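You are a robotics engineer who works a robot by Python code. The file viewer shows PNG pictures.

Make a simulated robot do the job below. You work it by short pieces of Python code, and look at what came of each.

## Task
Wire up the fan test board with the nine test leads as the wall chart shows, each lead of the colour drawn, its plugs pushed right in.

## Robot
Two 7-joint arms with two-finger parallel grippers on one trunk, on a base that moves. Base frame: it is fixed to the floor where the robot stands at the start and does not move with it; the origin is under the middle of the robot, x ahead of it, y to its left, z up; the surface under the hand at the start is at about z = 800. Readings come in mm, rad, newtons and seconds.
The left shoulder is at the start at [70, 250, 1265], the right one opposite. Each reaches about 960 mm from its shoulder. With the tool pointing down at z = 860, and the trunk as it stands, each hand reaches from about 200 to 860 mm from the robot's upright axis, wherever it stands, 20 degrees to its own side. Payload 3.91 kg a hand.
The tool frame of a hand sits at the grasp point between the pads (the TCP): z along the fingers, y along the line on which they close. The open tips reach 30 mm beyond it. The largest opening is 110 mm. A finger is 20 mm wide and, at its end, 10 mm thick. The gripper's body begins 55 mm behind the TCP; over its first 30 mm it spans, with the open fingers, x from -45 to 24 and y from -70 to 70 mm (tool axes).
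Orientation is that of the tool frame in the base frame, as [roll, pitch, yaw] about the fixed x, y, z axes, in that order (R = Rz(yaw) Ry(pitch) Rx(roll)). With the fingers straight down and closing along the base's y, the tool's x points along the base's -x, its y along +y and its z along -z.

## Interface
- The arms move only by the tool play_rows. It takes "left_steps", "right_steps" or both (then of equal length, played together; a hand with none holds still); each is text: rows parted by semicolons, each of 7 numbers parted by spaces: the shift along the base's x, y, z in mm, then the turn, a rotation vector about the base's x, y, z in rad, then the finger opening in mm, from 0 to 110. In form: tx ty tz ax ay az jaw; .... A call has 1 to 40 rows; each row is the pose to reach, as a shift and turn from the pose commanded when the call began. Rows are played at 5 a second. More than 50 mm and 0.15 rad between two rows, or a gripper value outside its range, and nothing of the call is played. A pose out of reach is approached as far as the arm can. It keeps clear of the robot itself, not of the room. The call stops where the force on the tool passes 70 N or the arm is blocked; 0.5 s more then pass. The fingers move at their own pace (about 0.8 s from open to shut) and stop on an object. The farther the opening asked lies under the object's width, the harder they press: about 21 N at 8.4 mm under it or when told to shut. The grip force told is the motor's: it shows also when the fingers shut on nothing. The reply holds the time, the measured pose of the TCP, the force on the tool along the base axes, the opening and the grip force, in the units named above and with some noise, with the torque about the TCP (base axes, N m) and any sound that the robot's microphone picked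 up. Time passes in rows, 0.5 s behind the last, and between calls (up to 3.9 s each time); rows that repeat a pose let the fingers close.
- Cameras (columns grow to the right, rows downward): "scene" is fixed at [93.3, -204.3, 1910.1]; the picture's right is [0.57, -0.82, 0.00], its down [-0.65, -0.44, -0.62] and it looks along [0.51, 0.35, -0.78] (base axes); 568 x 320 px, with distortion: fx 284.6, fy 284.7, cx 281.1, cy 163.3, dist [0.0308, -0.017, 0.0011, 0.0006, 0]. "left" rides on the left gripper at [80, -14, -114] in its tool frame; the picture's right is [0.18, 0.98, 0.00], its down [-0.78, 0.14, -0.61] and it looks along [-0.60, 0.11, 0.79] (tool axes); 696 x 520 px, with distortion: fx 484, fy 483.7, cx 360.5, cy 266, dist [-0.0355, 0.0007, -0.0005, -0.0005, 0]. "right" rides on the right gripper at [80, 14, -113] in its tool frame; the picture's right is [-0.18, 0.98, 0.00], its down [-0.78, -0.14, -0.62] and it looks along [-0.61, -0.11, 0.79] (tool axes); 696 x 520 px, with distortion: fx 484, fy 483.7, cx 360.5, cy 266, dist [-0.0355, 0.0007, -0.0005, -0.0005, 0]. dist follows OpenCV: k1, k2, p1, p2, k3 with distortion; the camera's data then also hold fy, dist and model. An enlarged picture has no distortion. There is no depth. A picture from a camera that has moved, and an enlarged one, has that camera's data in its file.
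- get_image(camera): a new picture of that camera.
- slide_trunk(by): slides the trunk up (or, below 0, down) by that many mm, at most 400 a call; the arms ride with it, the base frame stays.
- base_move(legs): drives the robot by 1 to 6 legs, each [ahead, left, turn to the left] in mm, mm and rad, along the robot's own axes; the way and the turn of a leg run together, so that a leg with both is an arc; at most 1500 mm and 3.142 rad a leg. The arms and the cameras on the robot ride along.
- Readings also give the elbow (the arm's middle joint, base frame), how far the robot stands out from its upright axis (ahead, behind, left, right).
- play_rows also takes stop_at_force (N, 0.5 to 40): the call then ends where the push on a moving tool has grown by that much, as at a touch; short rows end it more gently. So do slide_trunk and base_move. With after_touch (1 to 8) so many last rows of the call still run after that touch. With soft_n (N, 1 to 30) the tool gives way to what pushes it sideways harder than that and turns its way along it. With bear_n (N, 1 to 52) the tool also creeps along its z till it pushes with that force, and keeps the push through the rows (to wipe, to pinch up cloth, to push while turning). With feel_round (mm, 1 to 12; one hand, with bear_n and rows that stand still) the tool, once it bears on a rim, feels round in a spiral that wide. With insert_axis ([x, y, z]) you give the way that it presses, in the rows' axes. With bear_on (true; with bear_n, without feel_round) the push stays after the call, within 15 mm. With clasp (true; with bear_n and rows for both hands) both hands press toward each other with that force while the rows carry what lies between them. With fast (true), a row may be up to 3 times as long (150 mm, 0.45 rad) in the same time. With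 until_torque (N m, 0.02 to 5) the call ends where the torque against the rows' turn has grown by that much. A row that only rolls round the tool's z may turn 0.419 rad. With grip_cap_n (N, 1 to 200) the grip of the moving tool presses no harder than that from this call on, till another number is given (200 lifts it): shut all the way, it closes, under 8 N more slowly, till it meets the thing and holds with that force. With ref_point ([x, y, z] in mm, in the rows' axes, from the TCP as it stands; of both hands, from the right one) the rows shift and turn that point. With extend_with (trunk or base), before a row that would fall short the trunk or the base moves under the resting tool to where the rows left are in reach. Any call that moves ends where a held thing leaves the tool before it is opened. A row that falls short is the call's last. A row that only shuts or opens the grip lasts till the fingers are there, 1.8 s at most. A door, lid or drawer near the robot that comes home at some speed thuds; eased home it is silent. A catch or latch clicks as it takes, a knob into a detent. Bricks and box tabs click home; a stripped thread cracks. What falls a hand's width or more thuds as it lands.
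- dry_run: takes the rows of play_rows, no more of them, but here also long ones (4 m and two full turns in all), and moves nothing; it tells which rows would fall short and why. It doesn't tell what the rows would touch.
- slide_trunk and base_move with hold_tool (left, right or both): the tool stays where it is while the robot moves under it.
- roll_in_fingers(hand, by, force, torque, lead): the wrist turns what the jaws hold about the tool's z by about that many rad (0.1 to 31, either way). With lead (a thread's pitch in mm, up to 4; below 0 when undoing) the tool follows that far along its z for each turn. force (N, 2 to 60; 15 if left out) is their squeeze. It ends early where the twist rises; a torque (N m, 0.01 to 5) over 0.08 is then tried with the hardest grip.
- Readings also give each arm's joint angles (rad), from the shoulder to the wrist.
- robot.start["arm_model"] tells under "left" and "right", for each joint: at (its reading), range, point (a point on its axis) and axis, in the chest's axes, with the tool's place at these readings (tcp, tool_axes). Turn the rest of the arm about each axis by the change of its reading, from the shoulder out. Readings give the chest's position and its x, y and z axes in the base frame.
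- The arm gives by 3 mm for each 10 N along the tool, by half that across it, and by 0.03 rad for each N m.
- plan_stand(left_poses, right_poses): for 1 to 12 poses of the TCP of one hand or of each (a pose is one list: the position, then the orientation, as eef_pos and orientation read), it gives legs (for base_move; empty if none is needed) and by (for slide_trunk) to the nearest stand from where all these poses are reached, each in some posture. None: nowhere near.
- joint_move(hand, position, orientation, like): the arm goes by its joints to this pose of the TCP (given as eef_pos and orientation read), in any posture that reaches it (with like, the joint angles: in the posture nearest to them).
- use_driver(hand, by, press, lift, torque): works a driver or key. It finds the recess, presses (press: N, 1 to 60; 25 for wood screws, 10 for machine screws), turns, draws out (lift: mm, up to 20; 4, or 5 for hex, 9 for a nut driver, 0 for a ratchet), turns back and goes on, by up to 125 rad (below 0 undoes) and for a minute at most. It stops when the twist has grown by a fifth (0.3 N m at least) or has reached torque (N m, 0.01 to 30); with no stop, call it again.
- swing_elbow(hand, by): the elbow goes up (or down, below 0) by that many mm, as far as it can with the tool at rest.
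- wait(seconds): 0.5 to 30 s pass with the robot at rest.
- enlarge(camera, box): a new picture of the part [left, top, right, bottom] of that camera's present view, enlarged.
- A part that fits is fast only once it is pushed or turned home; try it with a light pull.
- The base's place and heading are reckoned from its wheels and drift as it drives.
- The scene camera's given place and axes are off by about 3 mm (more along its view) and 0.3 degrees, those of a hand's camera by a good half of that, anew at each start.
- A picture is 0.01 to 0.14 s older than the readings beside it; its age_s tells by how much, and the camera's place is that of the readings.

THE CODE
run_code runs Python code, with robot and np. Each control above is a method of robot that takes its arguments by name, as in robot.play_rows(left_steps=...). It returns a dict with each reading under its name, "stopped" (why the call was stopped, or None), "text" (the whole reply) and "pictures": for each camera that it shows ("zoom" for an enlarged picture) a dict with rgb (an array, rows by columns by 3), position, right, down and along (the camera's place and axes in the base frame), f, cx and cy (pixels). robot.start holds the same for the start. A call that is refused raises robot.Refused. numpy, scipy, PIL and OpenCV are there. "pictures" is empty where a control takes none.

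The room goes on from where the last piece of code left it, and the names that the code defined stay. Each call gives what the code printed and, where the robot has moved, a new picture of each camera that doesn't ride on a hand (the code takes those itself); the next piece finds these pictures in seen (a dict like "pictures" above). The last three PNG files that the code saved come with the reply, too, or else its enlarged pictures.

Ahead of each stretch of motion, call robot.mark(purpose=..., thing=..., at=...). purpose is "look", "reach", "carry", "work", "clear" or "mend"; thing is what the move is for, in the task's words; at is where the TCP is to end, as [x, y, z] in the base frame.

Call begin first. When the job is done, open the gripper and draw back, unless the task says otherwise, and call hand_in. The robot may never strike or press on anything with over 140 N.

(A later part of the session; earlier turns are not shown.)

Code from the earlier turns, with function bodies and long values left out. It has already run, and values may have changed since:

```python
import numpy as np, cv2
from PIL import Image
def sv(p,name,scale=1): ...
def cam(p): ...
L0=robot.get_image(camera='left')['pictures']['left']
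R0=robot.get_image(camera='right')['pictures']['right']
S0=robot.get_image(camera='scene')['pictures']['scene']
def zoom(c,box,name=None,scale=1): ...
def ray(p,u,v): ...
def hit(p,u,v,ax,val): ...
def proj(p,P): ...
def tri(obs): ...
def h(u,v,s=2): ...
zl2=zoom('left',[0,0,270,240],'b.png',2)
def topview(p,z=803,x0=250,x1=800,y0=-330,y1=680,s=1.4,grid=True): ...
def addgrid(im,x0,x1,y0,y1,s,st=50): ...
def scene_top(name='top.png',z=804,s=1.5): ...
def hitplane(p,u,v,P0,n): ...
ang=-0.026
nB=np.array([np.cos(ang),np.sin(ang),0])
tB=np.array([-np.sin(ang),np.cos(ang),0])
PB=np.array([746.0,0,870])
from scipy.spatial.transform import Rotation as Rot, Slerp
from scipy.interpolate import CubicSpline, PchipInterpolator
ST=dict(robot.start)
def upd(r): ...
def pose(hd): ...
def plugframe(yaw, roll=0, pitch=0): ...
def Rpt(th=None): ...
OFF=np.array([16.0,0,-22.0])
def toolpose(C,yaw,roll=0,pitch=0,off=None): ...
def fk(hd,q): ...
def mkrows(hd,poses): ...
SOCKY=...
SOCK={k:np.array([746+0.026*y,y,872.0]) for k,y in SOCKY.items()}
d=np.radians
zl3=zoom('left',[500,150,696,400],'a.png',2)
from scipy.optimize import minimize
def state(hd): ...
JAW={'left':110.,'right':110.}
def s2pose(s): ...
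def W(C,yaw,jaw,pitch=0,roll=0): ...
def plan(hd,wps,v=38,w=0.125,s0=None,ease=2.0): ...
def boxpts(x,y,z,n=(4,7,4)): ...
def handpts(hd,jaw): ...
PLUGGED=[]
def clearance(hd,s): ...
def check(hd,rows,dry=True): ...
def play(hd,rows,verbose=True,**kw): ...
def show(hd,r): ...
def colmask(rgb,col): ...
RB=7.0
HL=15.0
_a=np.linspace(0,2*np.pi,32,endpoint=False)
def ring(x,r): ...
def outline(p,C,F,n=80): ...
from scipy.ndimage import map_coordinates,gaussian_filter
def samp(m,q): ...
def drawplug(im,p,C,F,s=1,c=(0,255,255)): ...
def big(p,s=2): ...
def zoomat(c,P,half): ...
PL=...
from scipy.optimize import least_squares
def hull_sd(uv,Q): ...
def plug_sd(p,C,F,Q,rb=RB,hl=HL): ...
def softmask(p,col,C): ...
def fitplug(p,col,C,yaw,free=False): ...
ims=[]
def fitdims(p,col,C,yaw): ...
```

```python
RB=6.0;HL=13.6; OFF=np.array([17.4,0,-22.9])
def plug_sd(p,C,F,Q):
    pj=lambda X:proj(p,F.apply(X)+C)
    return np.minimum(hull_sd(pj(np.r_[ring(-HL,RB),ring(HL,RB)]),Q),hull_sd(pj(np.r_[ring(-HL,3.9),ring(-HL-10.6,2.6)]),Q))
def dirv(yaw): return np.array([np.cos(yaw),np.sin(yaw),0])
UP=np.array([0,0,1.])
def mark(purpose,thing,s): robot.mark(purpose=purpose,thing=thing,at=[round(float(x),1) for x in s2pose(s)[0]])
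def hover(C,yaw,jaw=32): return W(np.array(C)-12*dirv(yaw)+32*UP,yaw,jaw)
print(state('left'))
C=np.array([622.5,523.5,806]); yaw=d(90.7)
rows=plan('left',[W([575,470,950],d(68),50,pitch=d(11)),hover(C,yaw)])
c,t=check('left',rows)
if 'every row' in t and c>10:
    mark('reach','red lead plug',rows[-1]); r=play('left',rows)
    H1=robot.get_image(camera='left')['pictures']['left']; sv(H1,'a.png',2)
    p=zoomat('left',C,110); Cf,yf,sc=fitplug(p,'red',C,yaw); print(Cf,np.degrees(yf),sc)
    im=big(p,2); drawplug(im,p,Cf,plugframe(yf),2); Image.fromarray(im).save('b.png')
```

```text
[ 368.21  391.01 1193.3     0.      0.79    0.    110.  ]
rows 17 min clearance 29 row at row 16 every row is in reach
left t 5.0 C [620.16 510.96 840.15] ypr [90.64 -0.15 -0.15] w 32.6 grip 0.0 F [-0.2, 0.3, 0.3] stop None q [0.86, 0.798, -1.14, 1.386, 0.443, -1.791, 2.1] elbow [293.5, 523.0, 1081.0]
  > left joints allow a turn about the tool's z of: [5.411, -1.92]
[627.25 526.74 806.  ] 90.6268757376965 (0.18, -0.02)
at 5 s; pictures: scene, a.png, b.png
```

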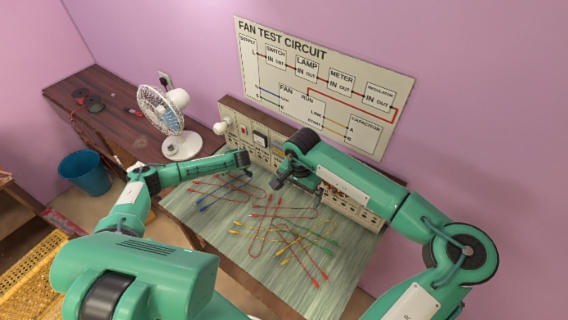

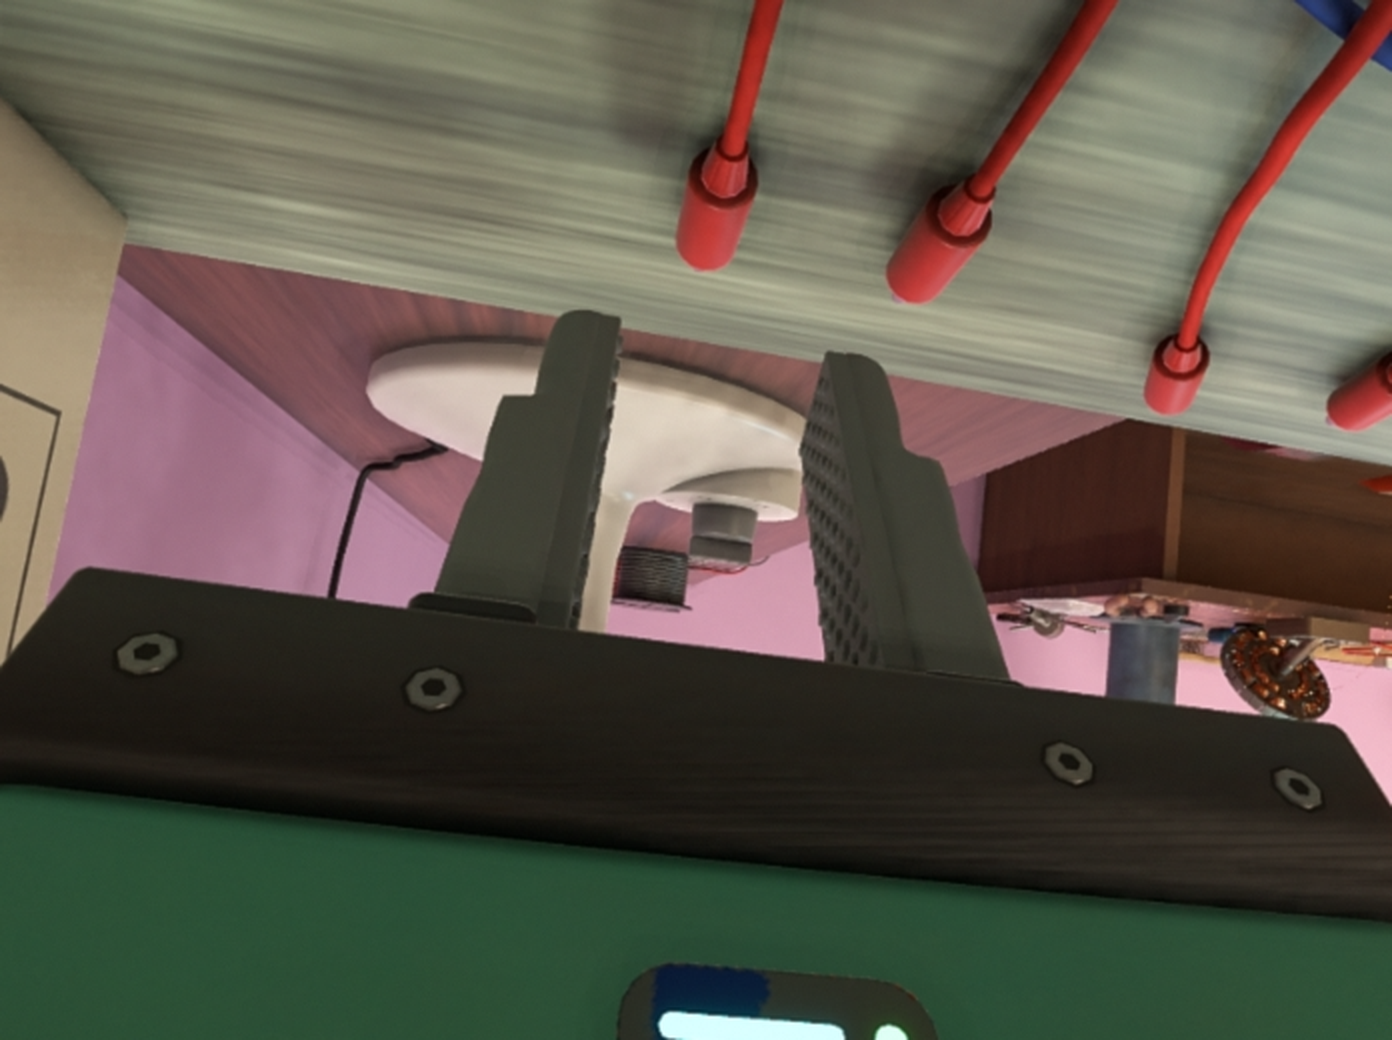

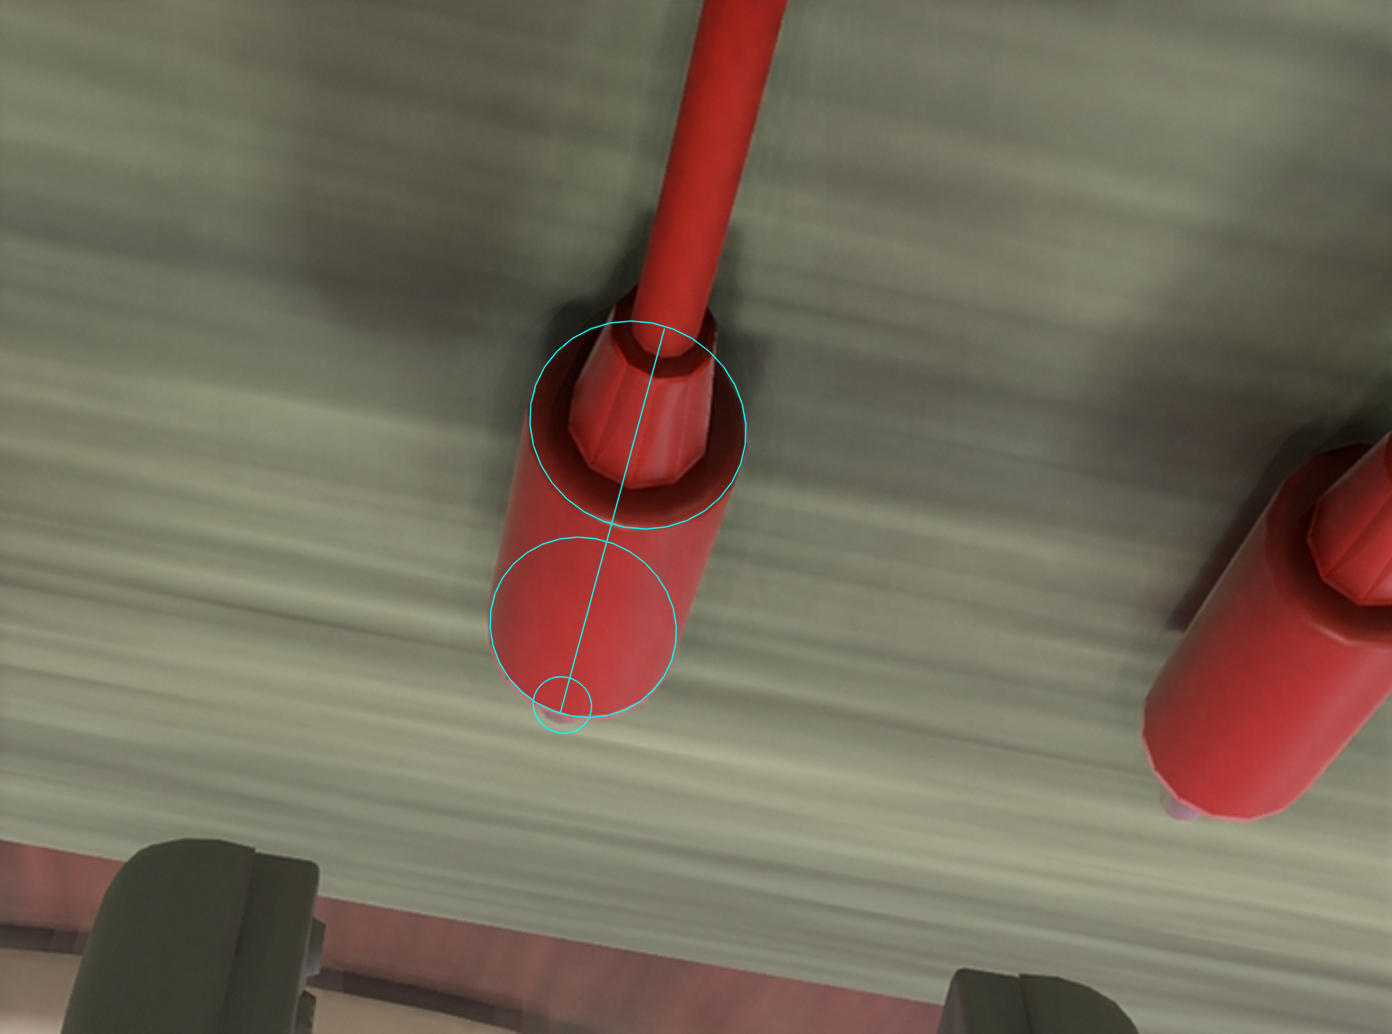

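```python
p0,R0_=pose('left'); w=ST['left_width']
zf=zoom('left',[265,125,455,265]); im=big(zf,2)
for sy in(-1,1):
    X=np.array([[10,sy*w/2,-10],[10,sy*w/2,30],[-10,sy*w/2,30],[-10,sy*w/2,-10]]); uv=(proj(zf,R0_.apply(X)+p0)+.5)*2-.5; print(uv[1:3])
    cv2.polylines(im,[np.round(uv*16).astype('int32')],False,(0,255,255),1,cv2.LINE_AA,4)
Image.fromarray(im).save('a.png')
pS=np.array(robot.start['left_eef_pos']);RS=Rot.from_euler('xyz',robot.start['left_orientation'])
for z_,sy in((zl2,-1),(zl3,1)):
    X=np.array([[10,sy*55,30],[-10,sy*55,30]]); print((proj(z_,RS.apply(X)+pS)+.5)*2-.5)
print(R0_.inv().apply(zf['position']-p0))
zh=zoomat('scene',[620,480,850],60); sv(zh,'b.png',2)
```

```text
[[438.79 252.95]
 [382.49 637.39]]
[[1157.89  372.2 ]
 [1051.93  740.16]]
[[866.1  601.61]
 [873.38 832.46]]
[[550.37 176.13]
 [464.62 369.82]]
[  79.07  -17.23 -113.74]
at 5 s; pictures: a.png, b.png
```

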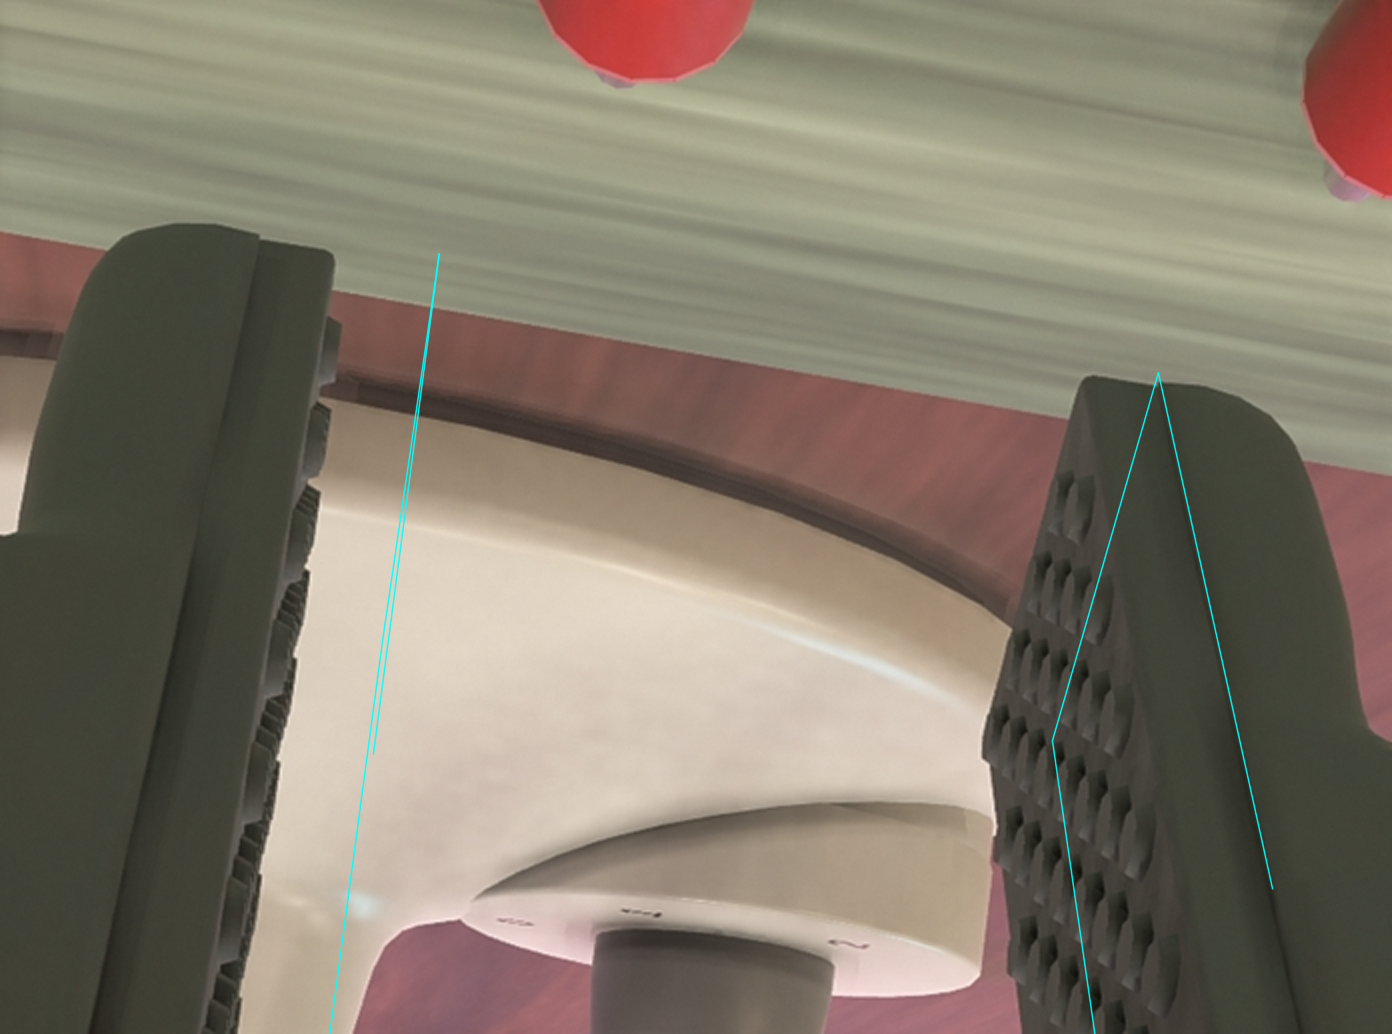

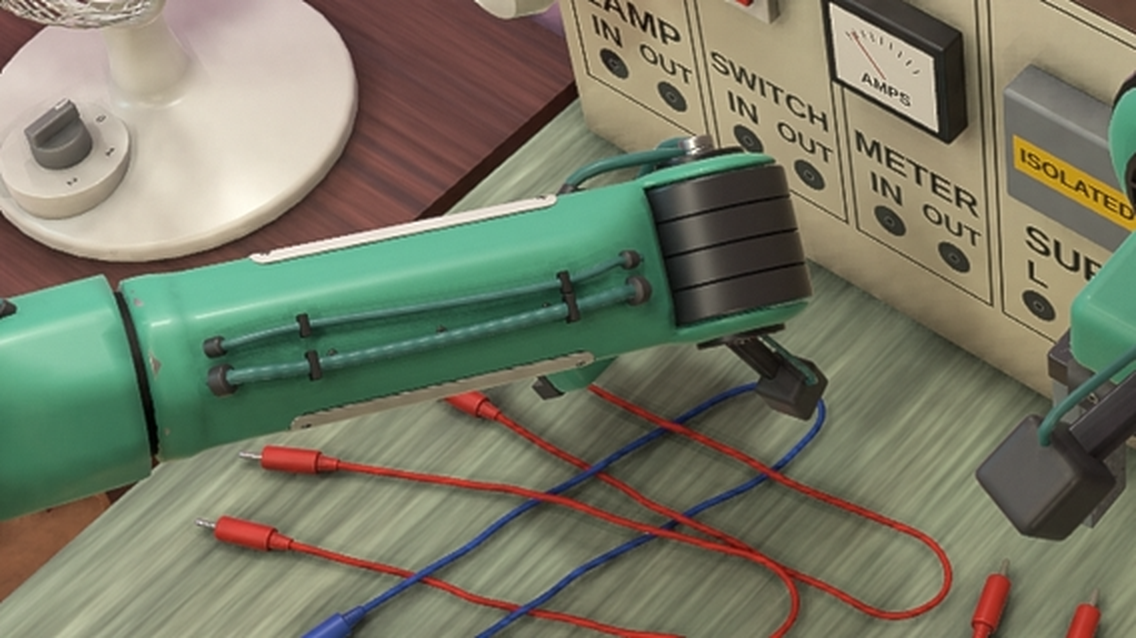

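```python
r=robot.get_image(camera='left'); print(r.keys()); print(r['text']); print(cam(r['pictures']['left']))
r=robot.dry_run(left_steps='0 0 0 0 0 0 32'); print(r.keys(), r['text'])
print(ST['left_eef_pos'],ST['left_orientation'],ST['chest position'],ST['chest axes'],ST['robot x, y, heading'])
```

```text
dict_keys(['stopped', 'text', 'taken', 'pictures'])
taken
{'position': array([639. , 357.3, 887.2]), 'right': array([-0.98, -0.14, -0.13]), 'down': array([-0.14,  0.11,  0.98]), 'along': array([-0.12,  0.98, -0.13]), 'f': 484.0, 'cx': 360.5, 'cy': 266.0, 'fy': 483.7, 'dist': array([-0.04,  0.  , -0.  , -0.  ,  0.  ]), 'model': 'radial', 'age_s': 0.027}
dict_keys(['stopped', 'text', 'every row is in reach', 'pictures']) every row is in reach
[620.3, 493.5, 863.0] [-3.138, 0.788, -1.557] [5.6, 1.0, 1263.2] [[1.0, 0.0, -0.004], [0.0, 1.0, -0.0012], [0.004, 0.0012, 1.0]] [-0.1, -0.9, 0.003]
at 5 s; pictures: scene
```

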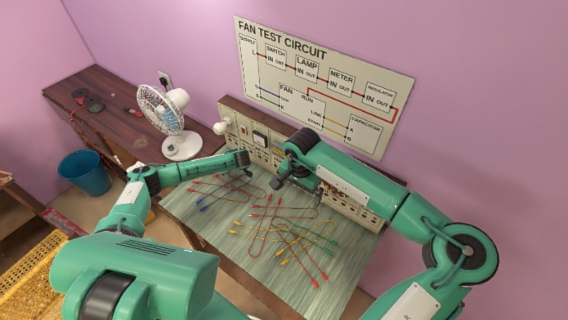

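```python
r=upd(robot.wait(seconds=0.5)); show('left',r); print(r['left_eef_pos'],r['left_orientation'],r['chest position'])
p0,R0_=pose('left')
for i in range(3):
    c=robot.get_image(camera='left')['pictures']['left']; print(R0_.inv().apply(c['position']-p0), np.round(R0_.inv().apply(np.array([c['right'],c['down'],c['along']])),4).tolist())
print(np.round(RS.inv().apply(np.array([L0['right'],L0['down'],L0['along']])),4).tolist(), RS.inv().apply(L0['position']-pS))
```

```text
left t 5.5 C [620.1  511.06 840.05] ypr [90.73 -0.15 -0.06] w 32.6 grip 0.1 F [-0.9, 0.5, -0.9] stop None q [0.86, 0.798, -1.14, 1.386, 0.443, -1.791, 2.1] elbow [297.3, 524.8, 1078.4]
[620.3, 493.6, 862.9] [-3.14, 0.788, -1.557] [5.6, 1.0, 1263.2]
[  79.14  -16.9  -113.84] [[0.1779, 0.9841, 0.0013], [-0.7765, 0.1412, -0.614], [-0.6045, 0.1082, 0.7892]]
[  79.14  -16.9  -113.84] [[0.1779, 0.9841, 0.0013], [-0.7765, 0.1412, -0.614], [-0.6045, 0.1082, 0.7892]]
[  79.14  -16.9  -113.84] [[0.1779, 0.9841, 0.0013], [-0.7765, 0.1412, -0.614], [-0.6045, 0.1082, 0.7892]]
[[0.1778, 0.9841, 0.0003], [-0.7762, 0.1404, -0.6147], [-0.605, 0.1092, 0.7888]] [  79.51  -14.58 -114.91]
at 5 s; pictures: scene
```

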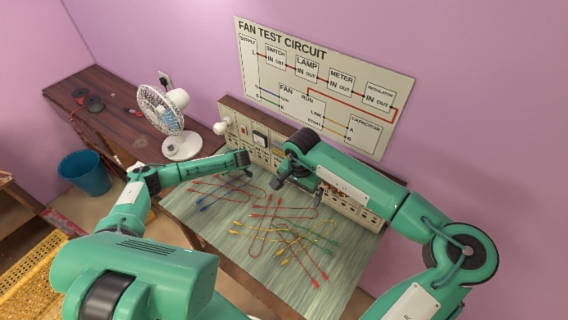

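```python
AX={'left':np.array([[0.1778,0.9841,0.001],[-0.7763,0.141,-0.6143],[-0.6047,0.1087,0.789]])}
def orth(M): u,_,vt=np.linalg.svd(M); return u@vt
AX['left']=orth(AX['left'])
pR=np.array(robot.start['right_eef_pos']);RR=Rot.from_euler('xyz',robot.start['right_orientation'])
AX['right']=orth(RR.inv().apply(np.array([R0['right'],R0['down'],R0['along']]))); print(AX['right'].round(4).tolist(),RR.inv().apply(R0['position']-pR))
def toolcam(hd,p,m):
    q={k:v for k,v in p.items()}; q['position']=np.array(m,float); q['right'],q['down'],q['along']=AX[hd]; return q
obs=[(zf,335,250,10,-1,32.6),(zf,1084,374,10,1,32.6),(zl2,835,607,10,-1,110),(zl3,548,184,10,1,110),(zl3,463,378,-10,1,110),(zl2,841,832,-10,-1,110)]
def res(x):
    o=[]
    for p,u,v,xx,sy,w in obs:
        q=toolcam('left',p,x[:3]); o+=list((proj(q,[xx*x[4],sy*(w/2+x[3]),30])[0]-h(u,v))/p['f']*160)
    return np.r_[o,(x[:3]-[80,-14,-114])*0.05]
r=least_squares(res,[80,-14,-114,0.5,1]); print(r.x,r.fun)
```

```text
[[-0.1801, 0.9836, -0.0021], [-0.7743, -0.1431, -0.6164], [-0.6067, -0.1094, 0.7874]] [  80.02   12.97 -113.66]
[  79.17  -13.11 -113.07    0.55    0.97] [ 0.04 -0.05  0.06 -0.04 -0.16 -0.03 -0.05  0.14  0.01 -0.18  0.12  0.15 -0.04  0.04  0.05]
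at 5 s; pictures: none, as the robot has not moved
```

```python
MOUNT={'left':np.array([79.17,-13.11,-113.07]),'right':np.array([80.02,12.97,-113.66])}
CAMP={}
def refresh(hd):
    c=robot.get_image(camera=hd)['pictures'][hd]
    R=Rot.from_matrix(orth(np.array([c['right'],c['down'],c['along']])).T@AX[hd]); CAMP[hd]=(np.array(c['position'])-R.apply(MOUNT[hd]),R,c); return c
def pose(hd): return CAMP[hd][:2]
def play(hd,rows,verbose=True,**kw):
    rows=list(rows); r=None
    while rows:
        k=len(rows) if len(rows)<=40 else len(rows)//2
        r=upd(robot.play_rows(**{hd+'_steps':mkrows(hd,[s2pose(s) for s in rows[:k]])},**kw)); JAW[hd]=float(rows[k-1][6]); rows=rows[k:]
        refresh(hd)
        if r['stopped']: break
    if verbose: show(hd,r)
    return r
def show(hd,r):
    s=state(hd); print(hd,'t',r['time'],'C',s[:3],'ypr',np.degrees(s[3:6]),'w',s[6],'grip',r[hd+'_grasp_force'],'F',r[hd+'_force'],'cam-read',pose(hd)[0]-np.array(r[hd+'_eef_pos']),'stop',r['stopped'],'q',np.array(r[hd+'_joint angles']),'elb',np.round(r[hd+'_elbow']))
    for l in r['text'].split('\n'):
        if not l.startswith(('left_','right_','time','trunk','robot x','stands','chest','left joints','right joints')): print('  >',l)
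refresh('left');refresh('right'); print(state('left'))
p=zoomat('left',C,110); Cf,yf,sc=fitplug(p,'red',[627,524.5,807],yaw); print(Cf,np.degrees(yf),sc)
mark('reach','red lead plug',W(Cf,yf,30))
r=play('left',plan('left',[W(Cf-3*dirv(yf)+14*UP,yf,30),W(Cf+2.5*UP,yf,28)],v=12))
s=state('left')
rows=[W(np.r_[Cf[:2],s[2]-0.7*i],yf,28) for i in range(1,10)]
r=play('left',rows,stop_at_force=2.5)
p=zoomat('left',Cf,110); sv(p,'a.png',2)
```

```text
[623.97 510.57 840.57   1.58  -0.    -0.    32.6 ]
[627.4  524.75 807.  ] 90.61687157285067 (0.18, -0.12)
left t 7.1 C [627.08 524.9  808.02] ypr [90.86  0.03  0.25] w 28.6 grip 0.1 F [-0.6, 1.2, -0.3] cam-read [ 2.44 -0.69 -0.67] stop None q [ 0.83  0.77 -1.14  1.29  0.42 -1.71  2.09] elb [ 296.  514. 1066.]
left t 9.3 C [626.24 524.82 805.73] ypr [90.26  0.06  0.3 ] w 28.6 grip 0.1 F [0.8, 0.3, 0.5] cam-read [ 0.94 -0.85 -0.65] stop stopped in row 8 (left hand): the force on the tool changed by as much as was asked; the commanded pose now lies on the row's line, as far along as the tool got q [ 0.84  0.78 -1.17  1.29  0.43 -1.7   2.09] elb [ 298.  516. 1072.]
  > stopped in row 8 (left hand): the force on the tool changed by as much as was asked; the commanded pose now lies on the row's line, as far along as the tool got
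at 9 s; pictures: scene, a.png
```

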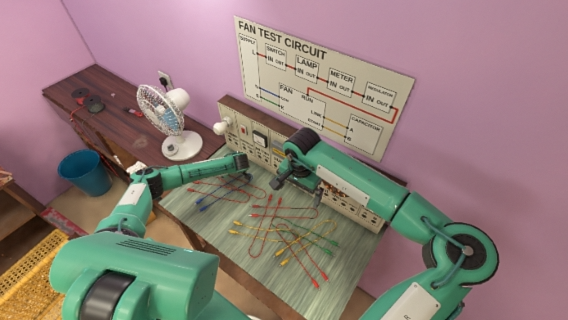

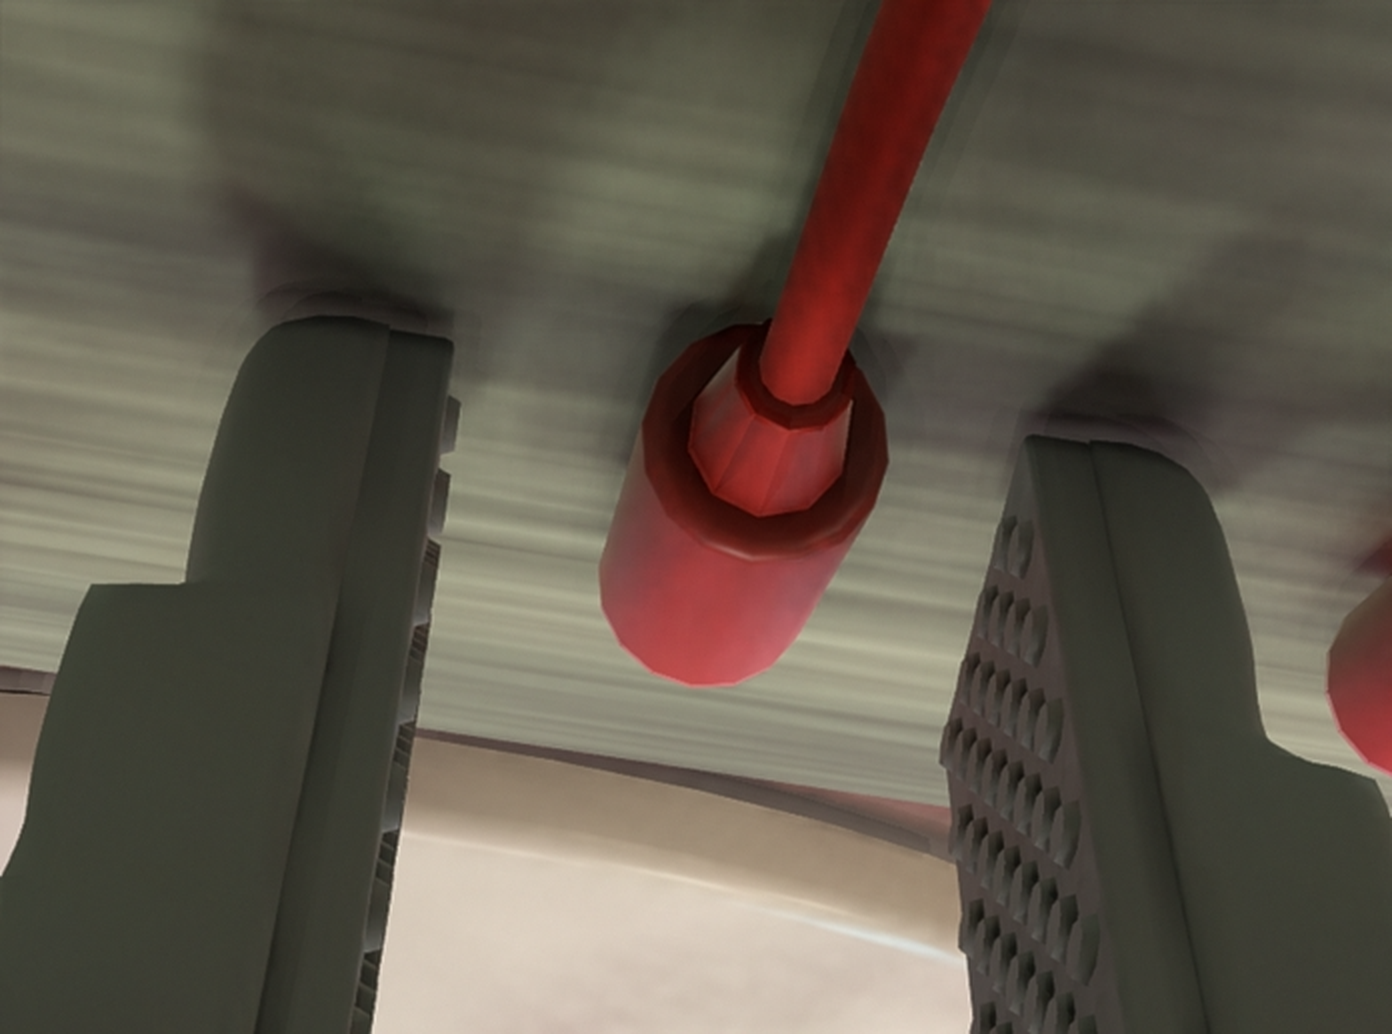

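```python
Cn,yn,sc=fitplug(p,'red',Cf,yf); s=state('left'); print(Cn,np.degrees(yn),sc, 'rel',plugframe(s[3],s[5],s[4]).inv().apply(Cn-s[:3]))
pre=p
g=W([Cn[0],s[1],s[2]+0.3],yf,0)
r=play('left',[g])
p=zoomat('left',Cn,70); im=big(p,2); s=state('left'); drawplug(im,p,Cn,plugframe(yn),2); Image.fromarray(im).save('a.png')
```

```text
[625.71 523.32 807.  ] 90.80724926661574 (0.23, -0.31) rel [-1.5   0.55  1.26]
left t 9.9 C [627.1  522.58 806.1 ] ypr [90.79  0.2  -0.4 ] w 11.0 grip 20.9 F [-0.2, 0.2, -0.3] cam-read [ 1.58 -1.14 -0.24] stop None q [ 0.83  0.78 -1.13  1.3   0.42 -1.71  2.1 ] elb [ 295.  518. 1067.]
at 10 s; pictures: scene, a.png
```

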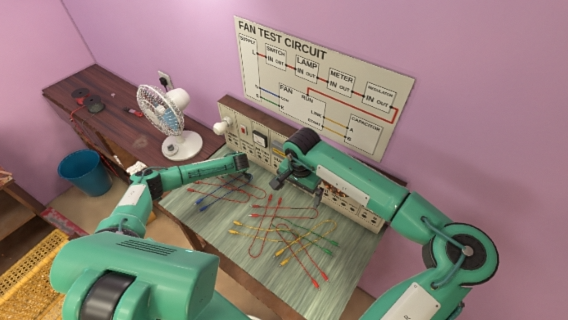

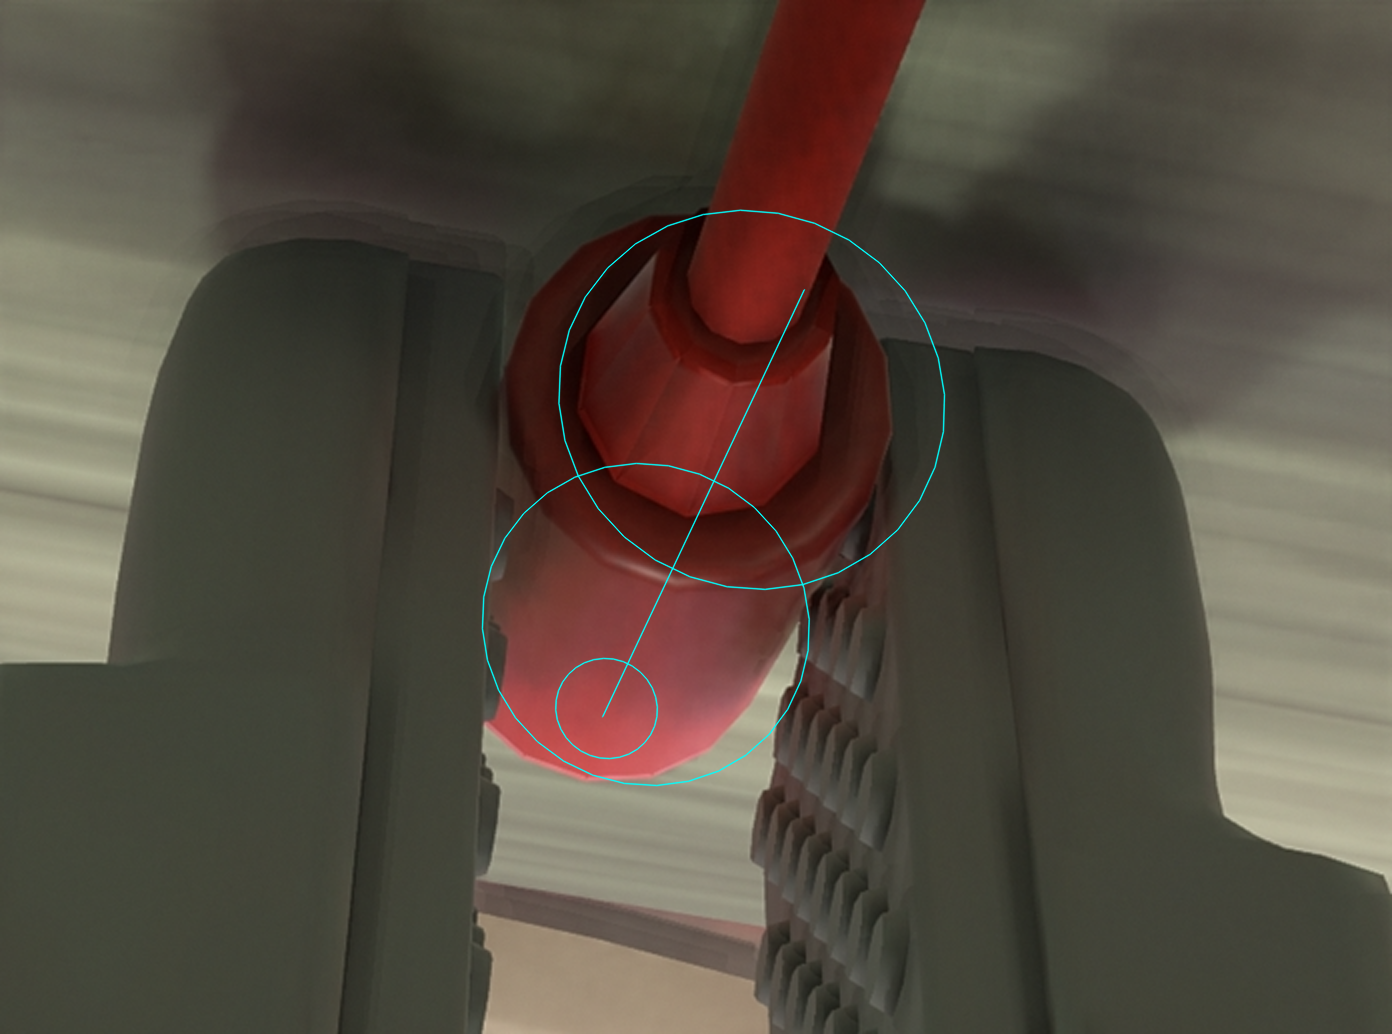

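```python
im=big(pre,1); drawplug(im,pre,Cn,plugframe(yn),1); drawplug(im,pre,Cf,plugframe(yf),1,(255,255,0))
def handcam(hd,p):
    # the picture's camera, given in the hand's plug axes (origin: nominal plug centre)
    q=dict(p); Rp=Rpt(); q['position']=Rp.apply(MOUNT[hd])-OFF; q['right'],q['down'],q['along']=Rp.apply(AX[hd]); return q
def chroma(p,col):
    a=np.asarray(p['rgb']).astype('float32')+3; R,G,B=a[...,0],a[...,1],a[...,2]; s=R+G+B
    return {'red':(R-G)/s,'yellow':(R-B)/s,'blue':(B-R)/s,'green':(G-R)/s}[col]
def inhand(hd,col,name=None,x0=None):
    c=robot.get_image(camera=hd)['pictures'][hd]; u,v=proj(handcam(hd,c),np.zeros(3))[0]
    p=zoom(hd,[int(u-62),int(v-46),int(u+62),int(v+46)]); q=handcam(hd,p); m=gaussian_filter(softmask(p,col,None),1.2)
    H,Wd=m.shape; pxmm=q['f']/155
    def FC(x): return plugframe(d(x[3]),0,d(x[4])),np.array(x[:3])
    def pj(x,X): F,C=FC(x); return proj(q,F.apply(X)+C)
    x=np.zeros(5) if x0 is None else np.array(x0,float)
    sy=-1 if hd=='left' else 1; w=ST[hd+'_width']/2
    for it,reach in enumerate((3.0,2.0,1.0,0.6,0.6)):
        F,C=FC(x); qq,nn=outline(q,C,F,120); t=np.linspace(-reach*pxmm,reach*pxmm,61)
        prof=np.array([samp(m,qq+nn*tt) for tt in t]).T; g=-np.gradient(prof,axis=1); k=g.argmax(1)
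        E=[];
        for i in range(len(qq)):
            if prof[i,:k[i]+1].max()>0.55 and prof[i,k[i]:].min()<0.35 and 2<k[i]<58: E.append(qq[i]+nn[i]*t[k[i]])
        E=np.array(E)
        # leave out the lead's side and what the fingers hide
        keep=hull_sd(pj(x,np.r_[ring(-HL,4.3),ring(-HL-10.6,3.3),ring(-HL-20,3.3)]),E)>0
        fg=Rpt().apply(boxpts((-10,10),(sy*(w-0.3),sy*(w+10)),(0,30),(2,2,2)))-OFF
        keep&=hull_sd(proj(q,fg),E)>0; E=E[keep]
        def res(x): return np.r_[hull_sd(pj(x,np.r_[ring(-HL,RB-0.08),ring(HL,RB-0.08)]),E)/pxmm,x[0]*0.06,x[3]*0.02,x[4]*0.01]
        r=least_squares(res,x,loss='soft_l1',f_scale=0.1); x=r.x
    F,C=FC(x); im=big(p,2); drawplug(im,q,C,F,2)
    for e in E: cv2.circle(im,tuple(np.round(e*2+.5).astype(int)),2,(255,255,0),-1)
    if name: Image.fromarray(im).save(name)
    print('in hand: centre',C,'yaw,pitch',x[3:],'tip',C+F.apply([HL+13,0,0]),'n',len(E),'rms %.2f'%np.sqrt(np.mean(r.fun**2)))
    return x
Image.fromarray(im).save('b.png')
xin=inhand('left','red','a.png')
```

```text
in hand: centre [ 0.08 -0.25  1.34] yaw,pitch [0.34 0.52] tip [26.68 -0.09  1.1 ] n 56 rms 0.09
at 10 s; pictures: b.png, a.png
```

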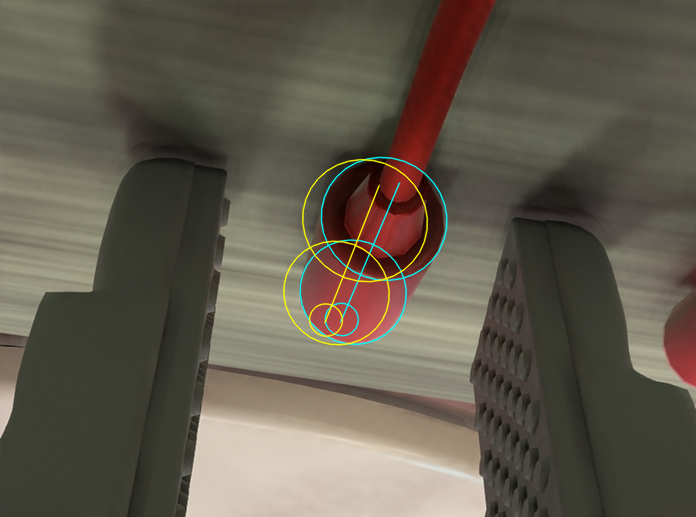

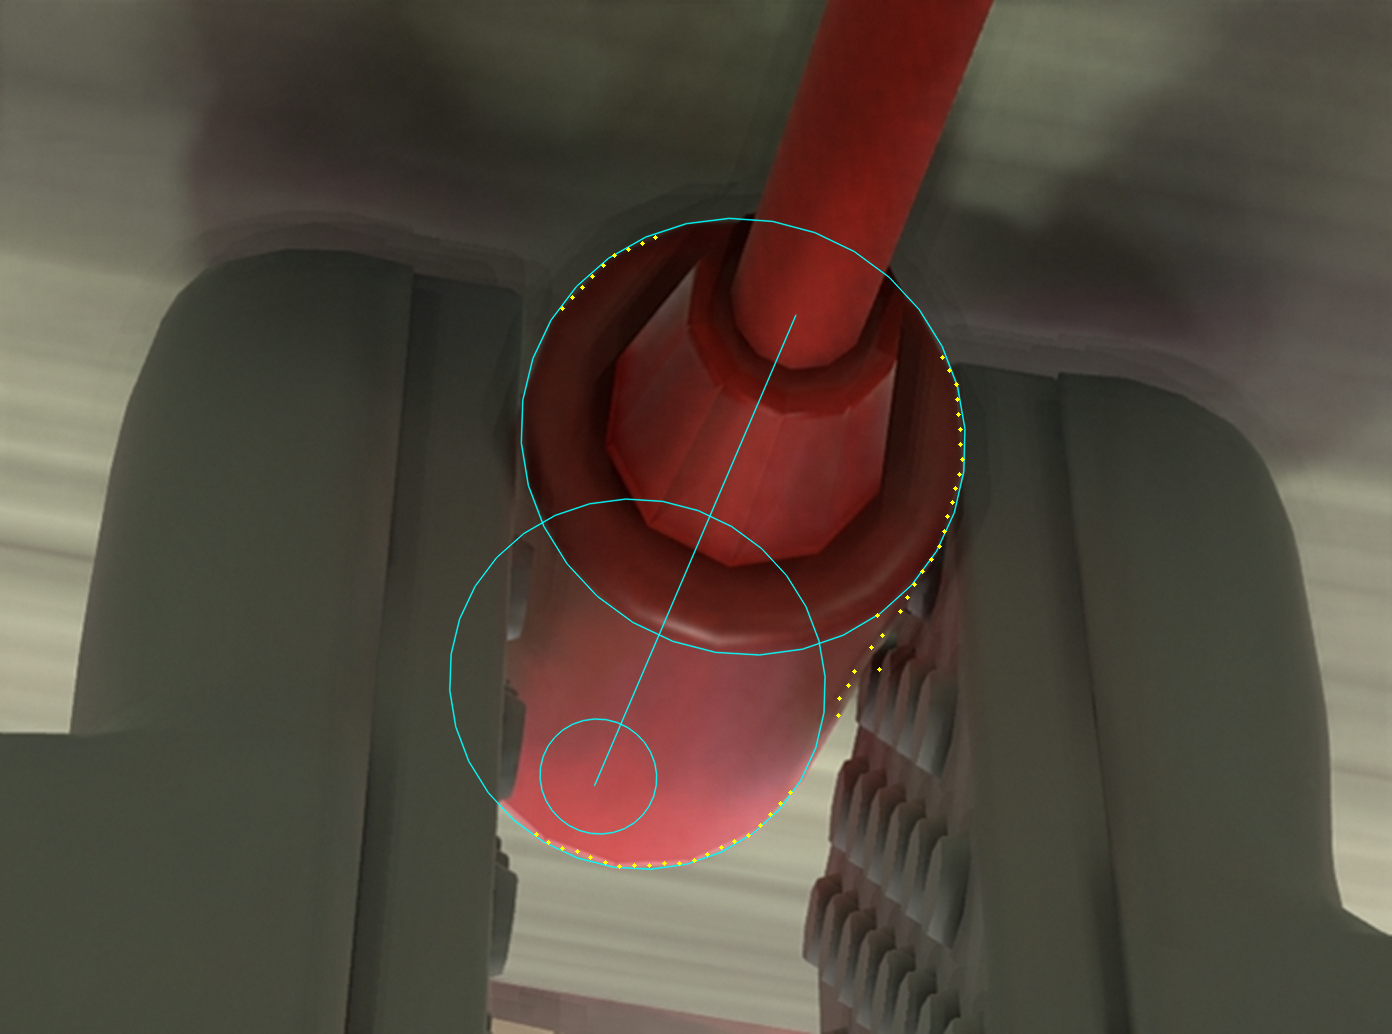

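```python
def pre_s(k,gap,roll=0,jaw=0): return W(SOCK[k]-(HL+13+gap)*nB,ang,jaw,0,d(roll))
s=state('left')
rows=plan('left',[W(s[:3]+[1,1,28],d(88),0),W([668,548,876],d(40),0,0,d(28)),pre_s('LI',22,62)],v=25)
c,t=check('left',rows)
print([ (round(clearance('left',x)[0]),clearance('left',x)[1]) for x in rows])
if 'every row' in t and c>8:
    mark('carry','red lead plug to LAMP IN',rows[-1]); r=play('left',rows)
    sv(CAMP['left'][2],'b.png',2)
    xin=inhand('left','red','a.png')
    zh=zoomat('scene',[680,480,880],60); sv(zh,'c.png',2)
```

```text
rows 19 min clearance 1 bulb at row 13 every row is in reach
[(34, 'row'), (27, 'row'), (25, 'row'), (21, 'row'), (16, 'row'), (13, 'row'), (12, 'row'), (13, 'row'), (16, 'row'), (21, 'row'), (17, 'bulb'), (11, 'bulb'), (5, 'bulb'), (1, 'bulb'), (2, 'bulb'), (2, 'bulb'), (9, 'bulb'), (13, 'bulb'), (14, 'bulb')]
at 10 s; pictures: scene
```

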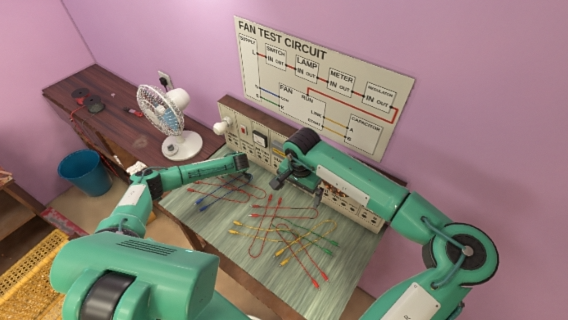

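```python
rows=plan('left',[W(s[:3]+[0,1,28],d(86),0),W([645,545,866],d(42),0,0,d(36)),W([682,561,872],d(8),0,0,d(60)),pre_s('LI',22,63)],v=25)
c,t=check('left',rows)
print([ (round(clearance('left',x)[0]),clearance('left',x)[1]) for x in rows])
if 'every row' in t and c>10:
    mark('carry','red lead plug to LAMP IN',rows[-1]); r=play('left',rows)
    sv(CAMP['left'][2],'b.png',2)
    xin=inhand('left','red','a.png')
    zh=zoomat('scene',[680,480,880],60); sv(zh,'c.png',2)
```

```text
rows 19 min clearance 16 bulb at row 18 every row is in reach
[(34, 'table'), (30, 'row'), (31, 'row'), (29, 'row'), (26, 'row'), (24, 'row'), (24, 'row'), (27, 'row'), (34, 'row'), (43, 'row'), (39, 'bulb'), (34, 'bulb'), (28, 'bulb'), (25, 'bulb'), (24, 'bulb'), (23, 'bulb'), (20, 'bulb'), (17, 'bulb'), (16, 'bulb')]
left t 14.3 C [709.96 564.92 871.1 ] ypr [-1.93 -0.04 62.98] w 11.0 grip 20.7 F [0.2, 0.5, -0.7] cam-read [-0.02 -1.59  0.09] stop None q [ 1.04  0.99 -1.66  1.45 -0.13 -1.12  0.82] elb [ 271.  576. 1146.]
in hand: centre [-4.13 -0.37  2.62] yaw,pitch [1.85 2.42] tip [22.43  0.49  1.49] n 37 rms 0.11
at 14 s; pictures: scene, b.png, a.png, c.png
```

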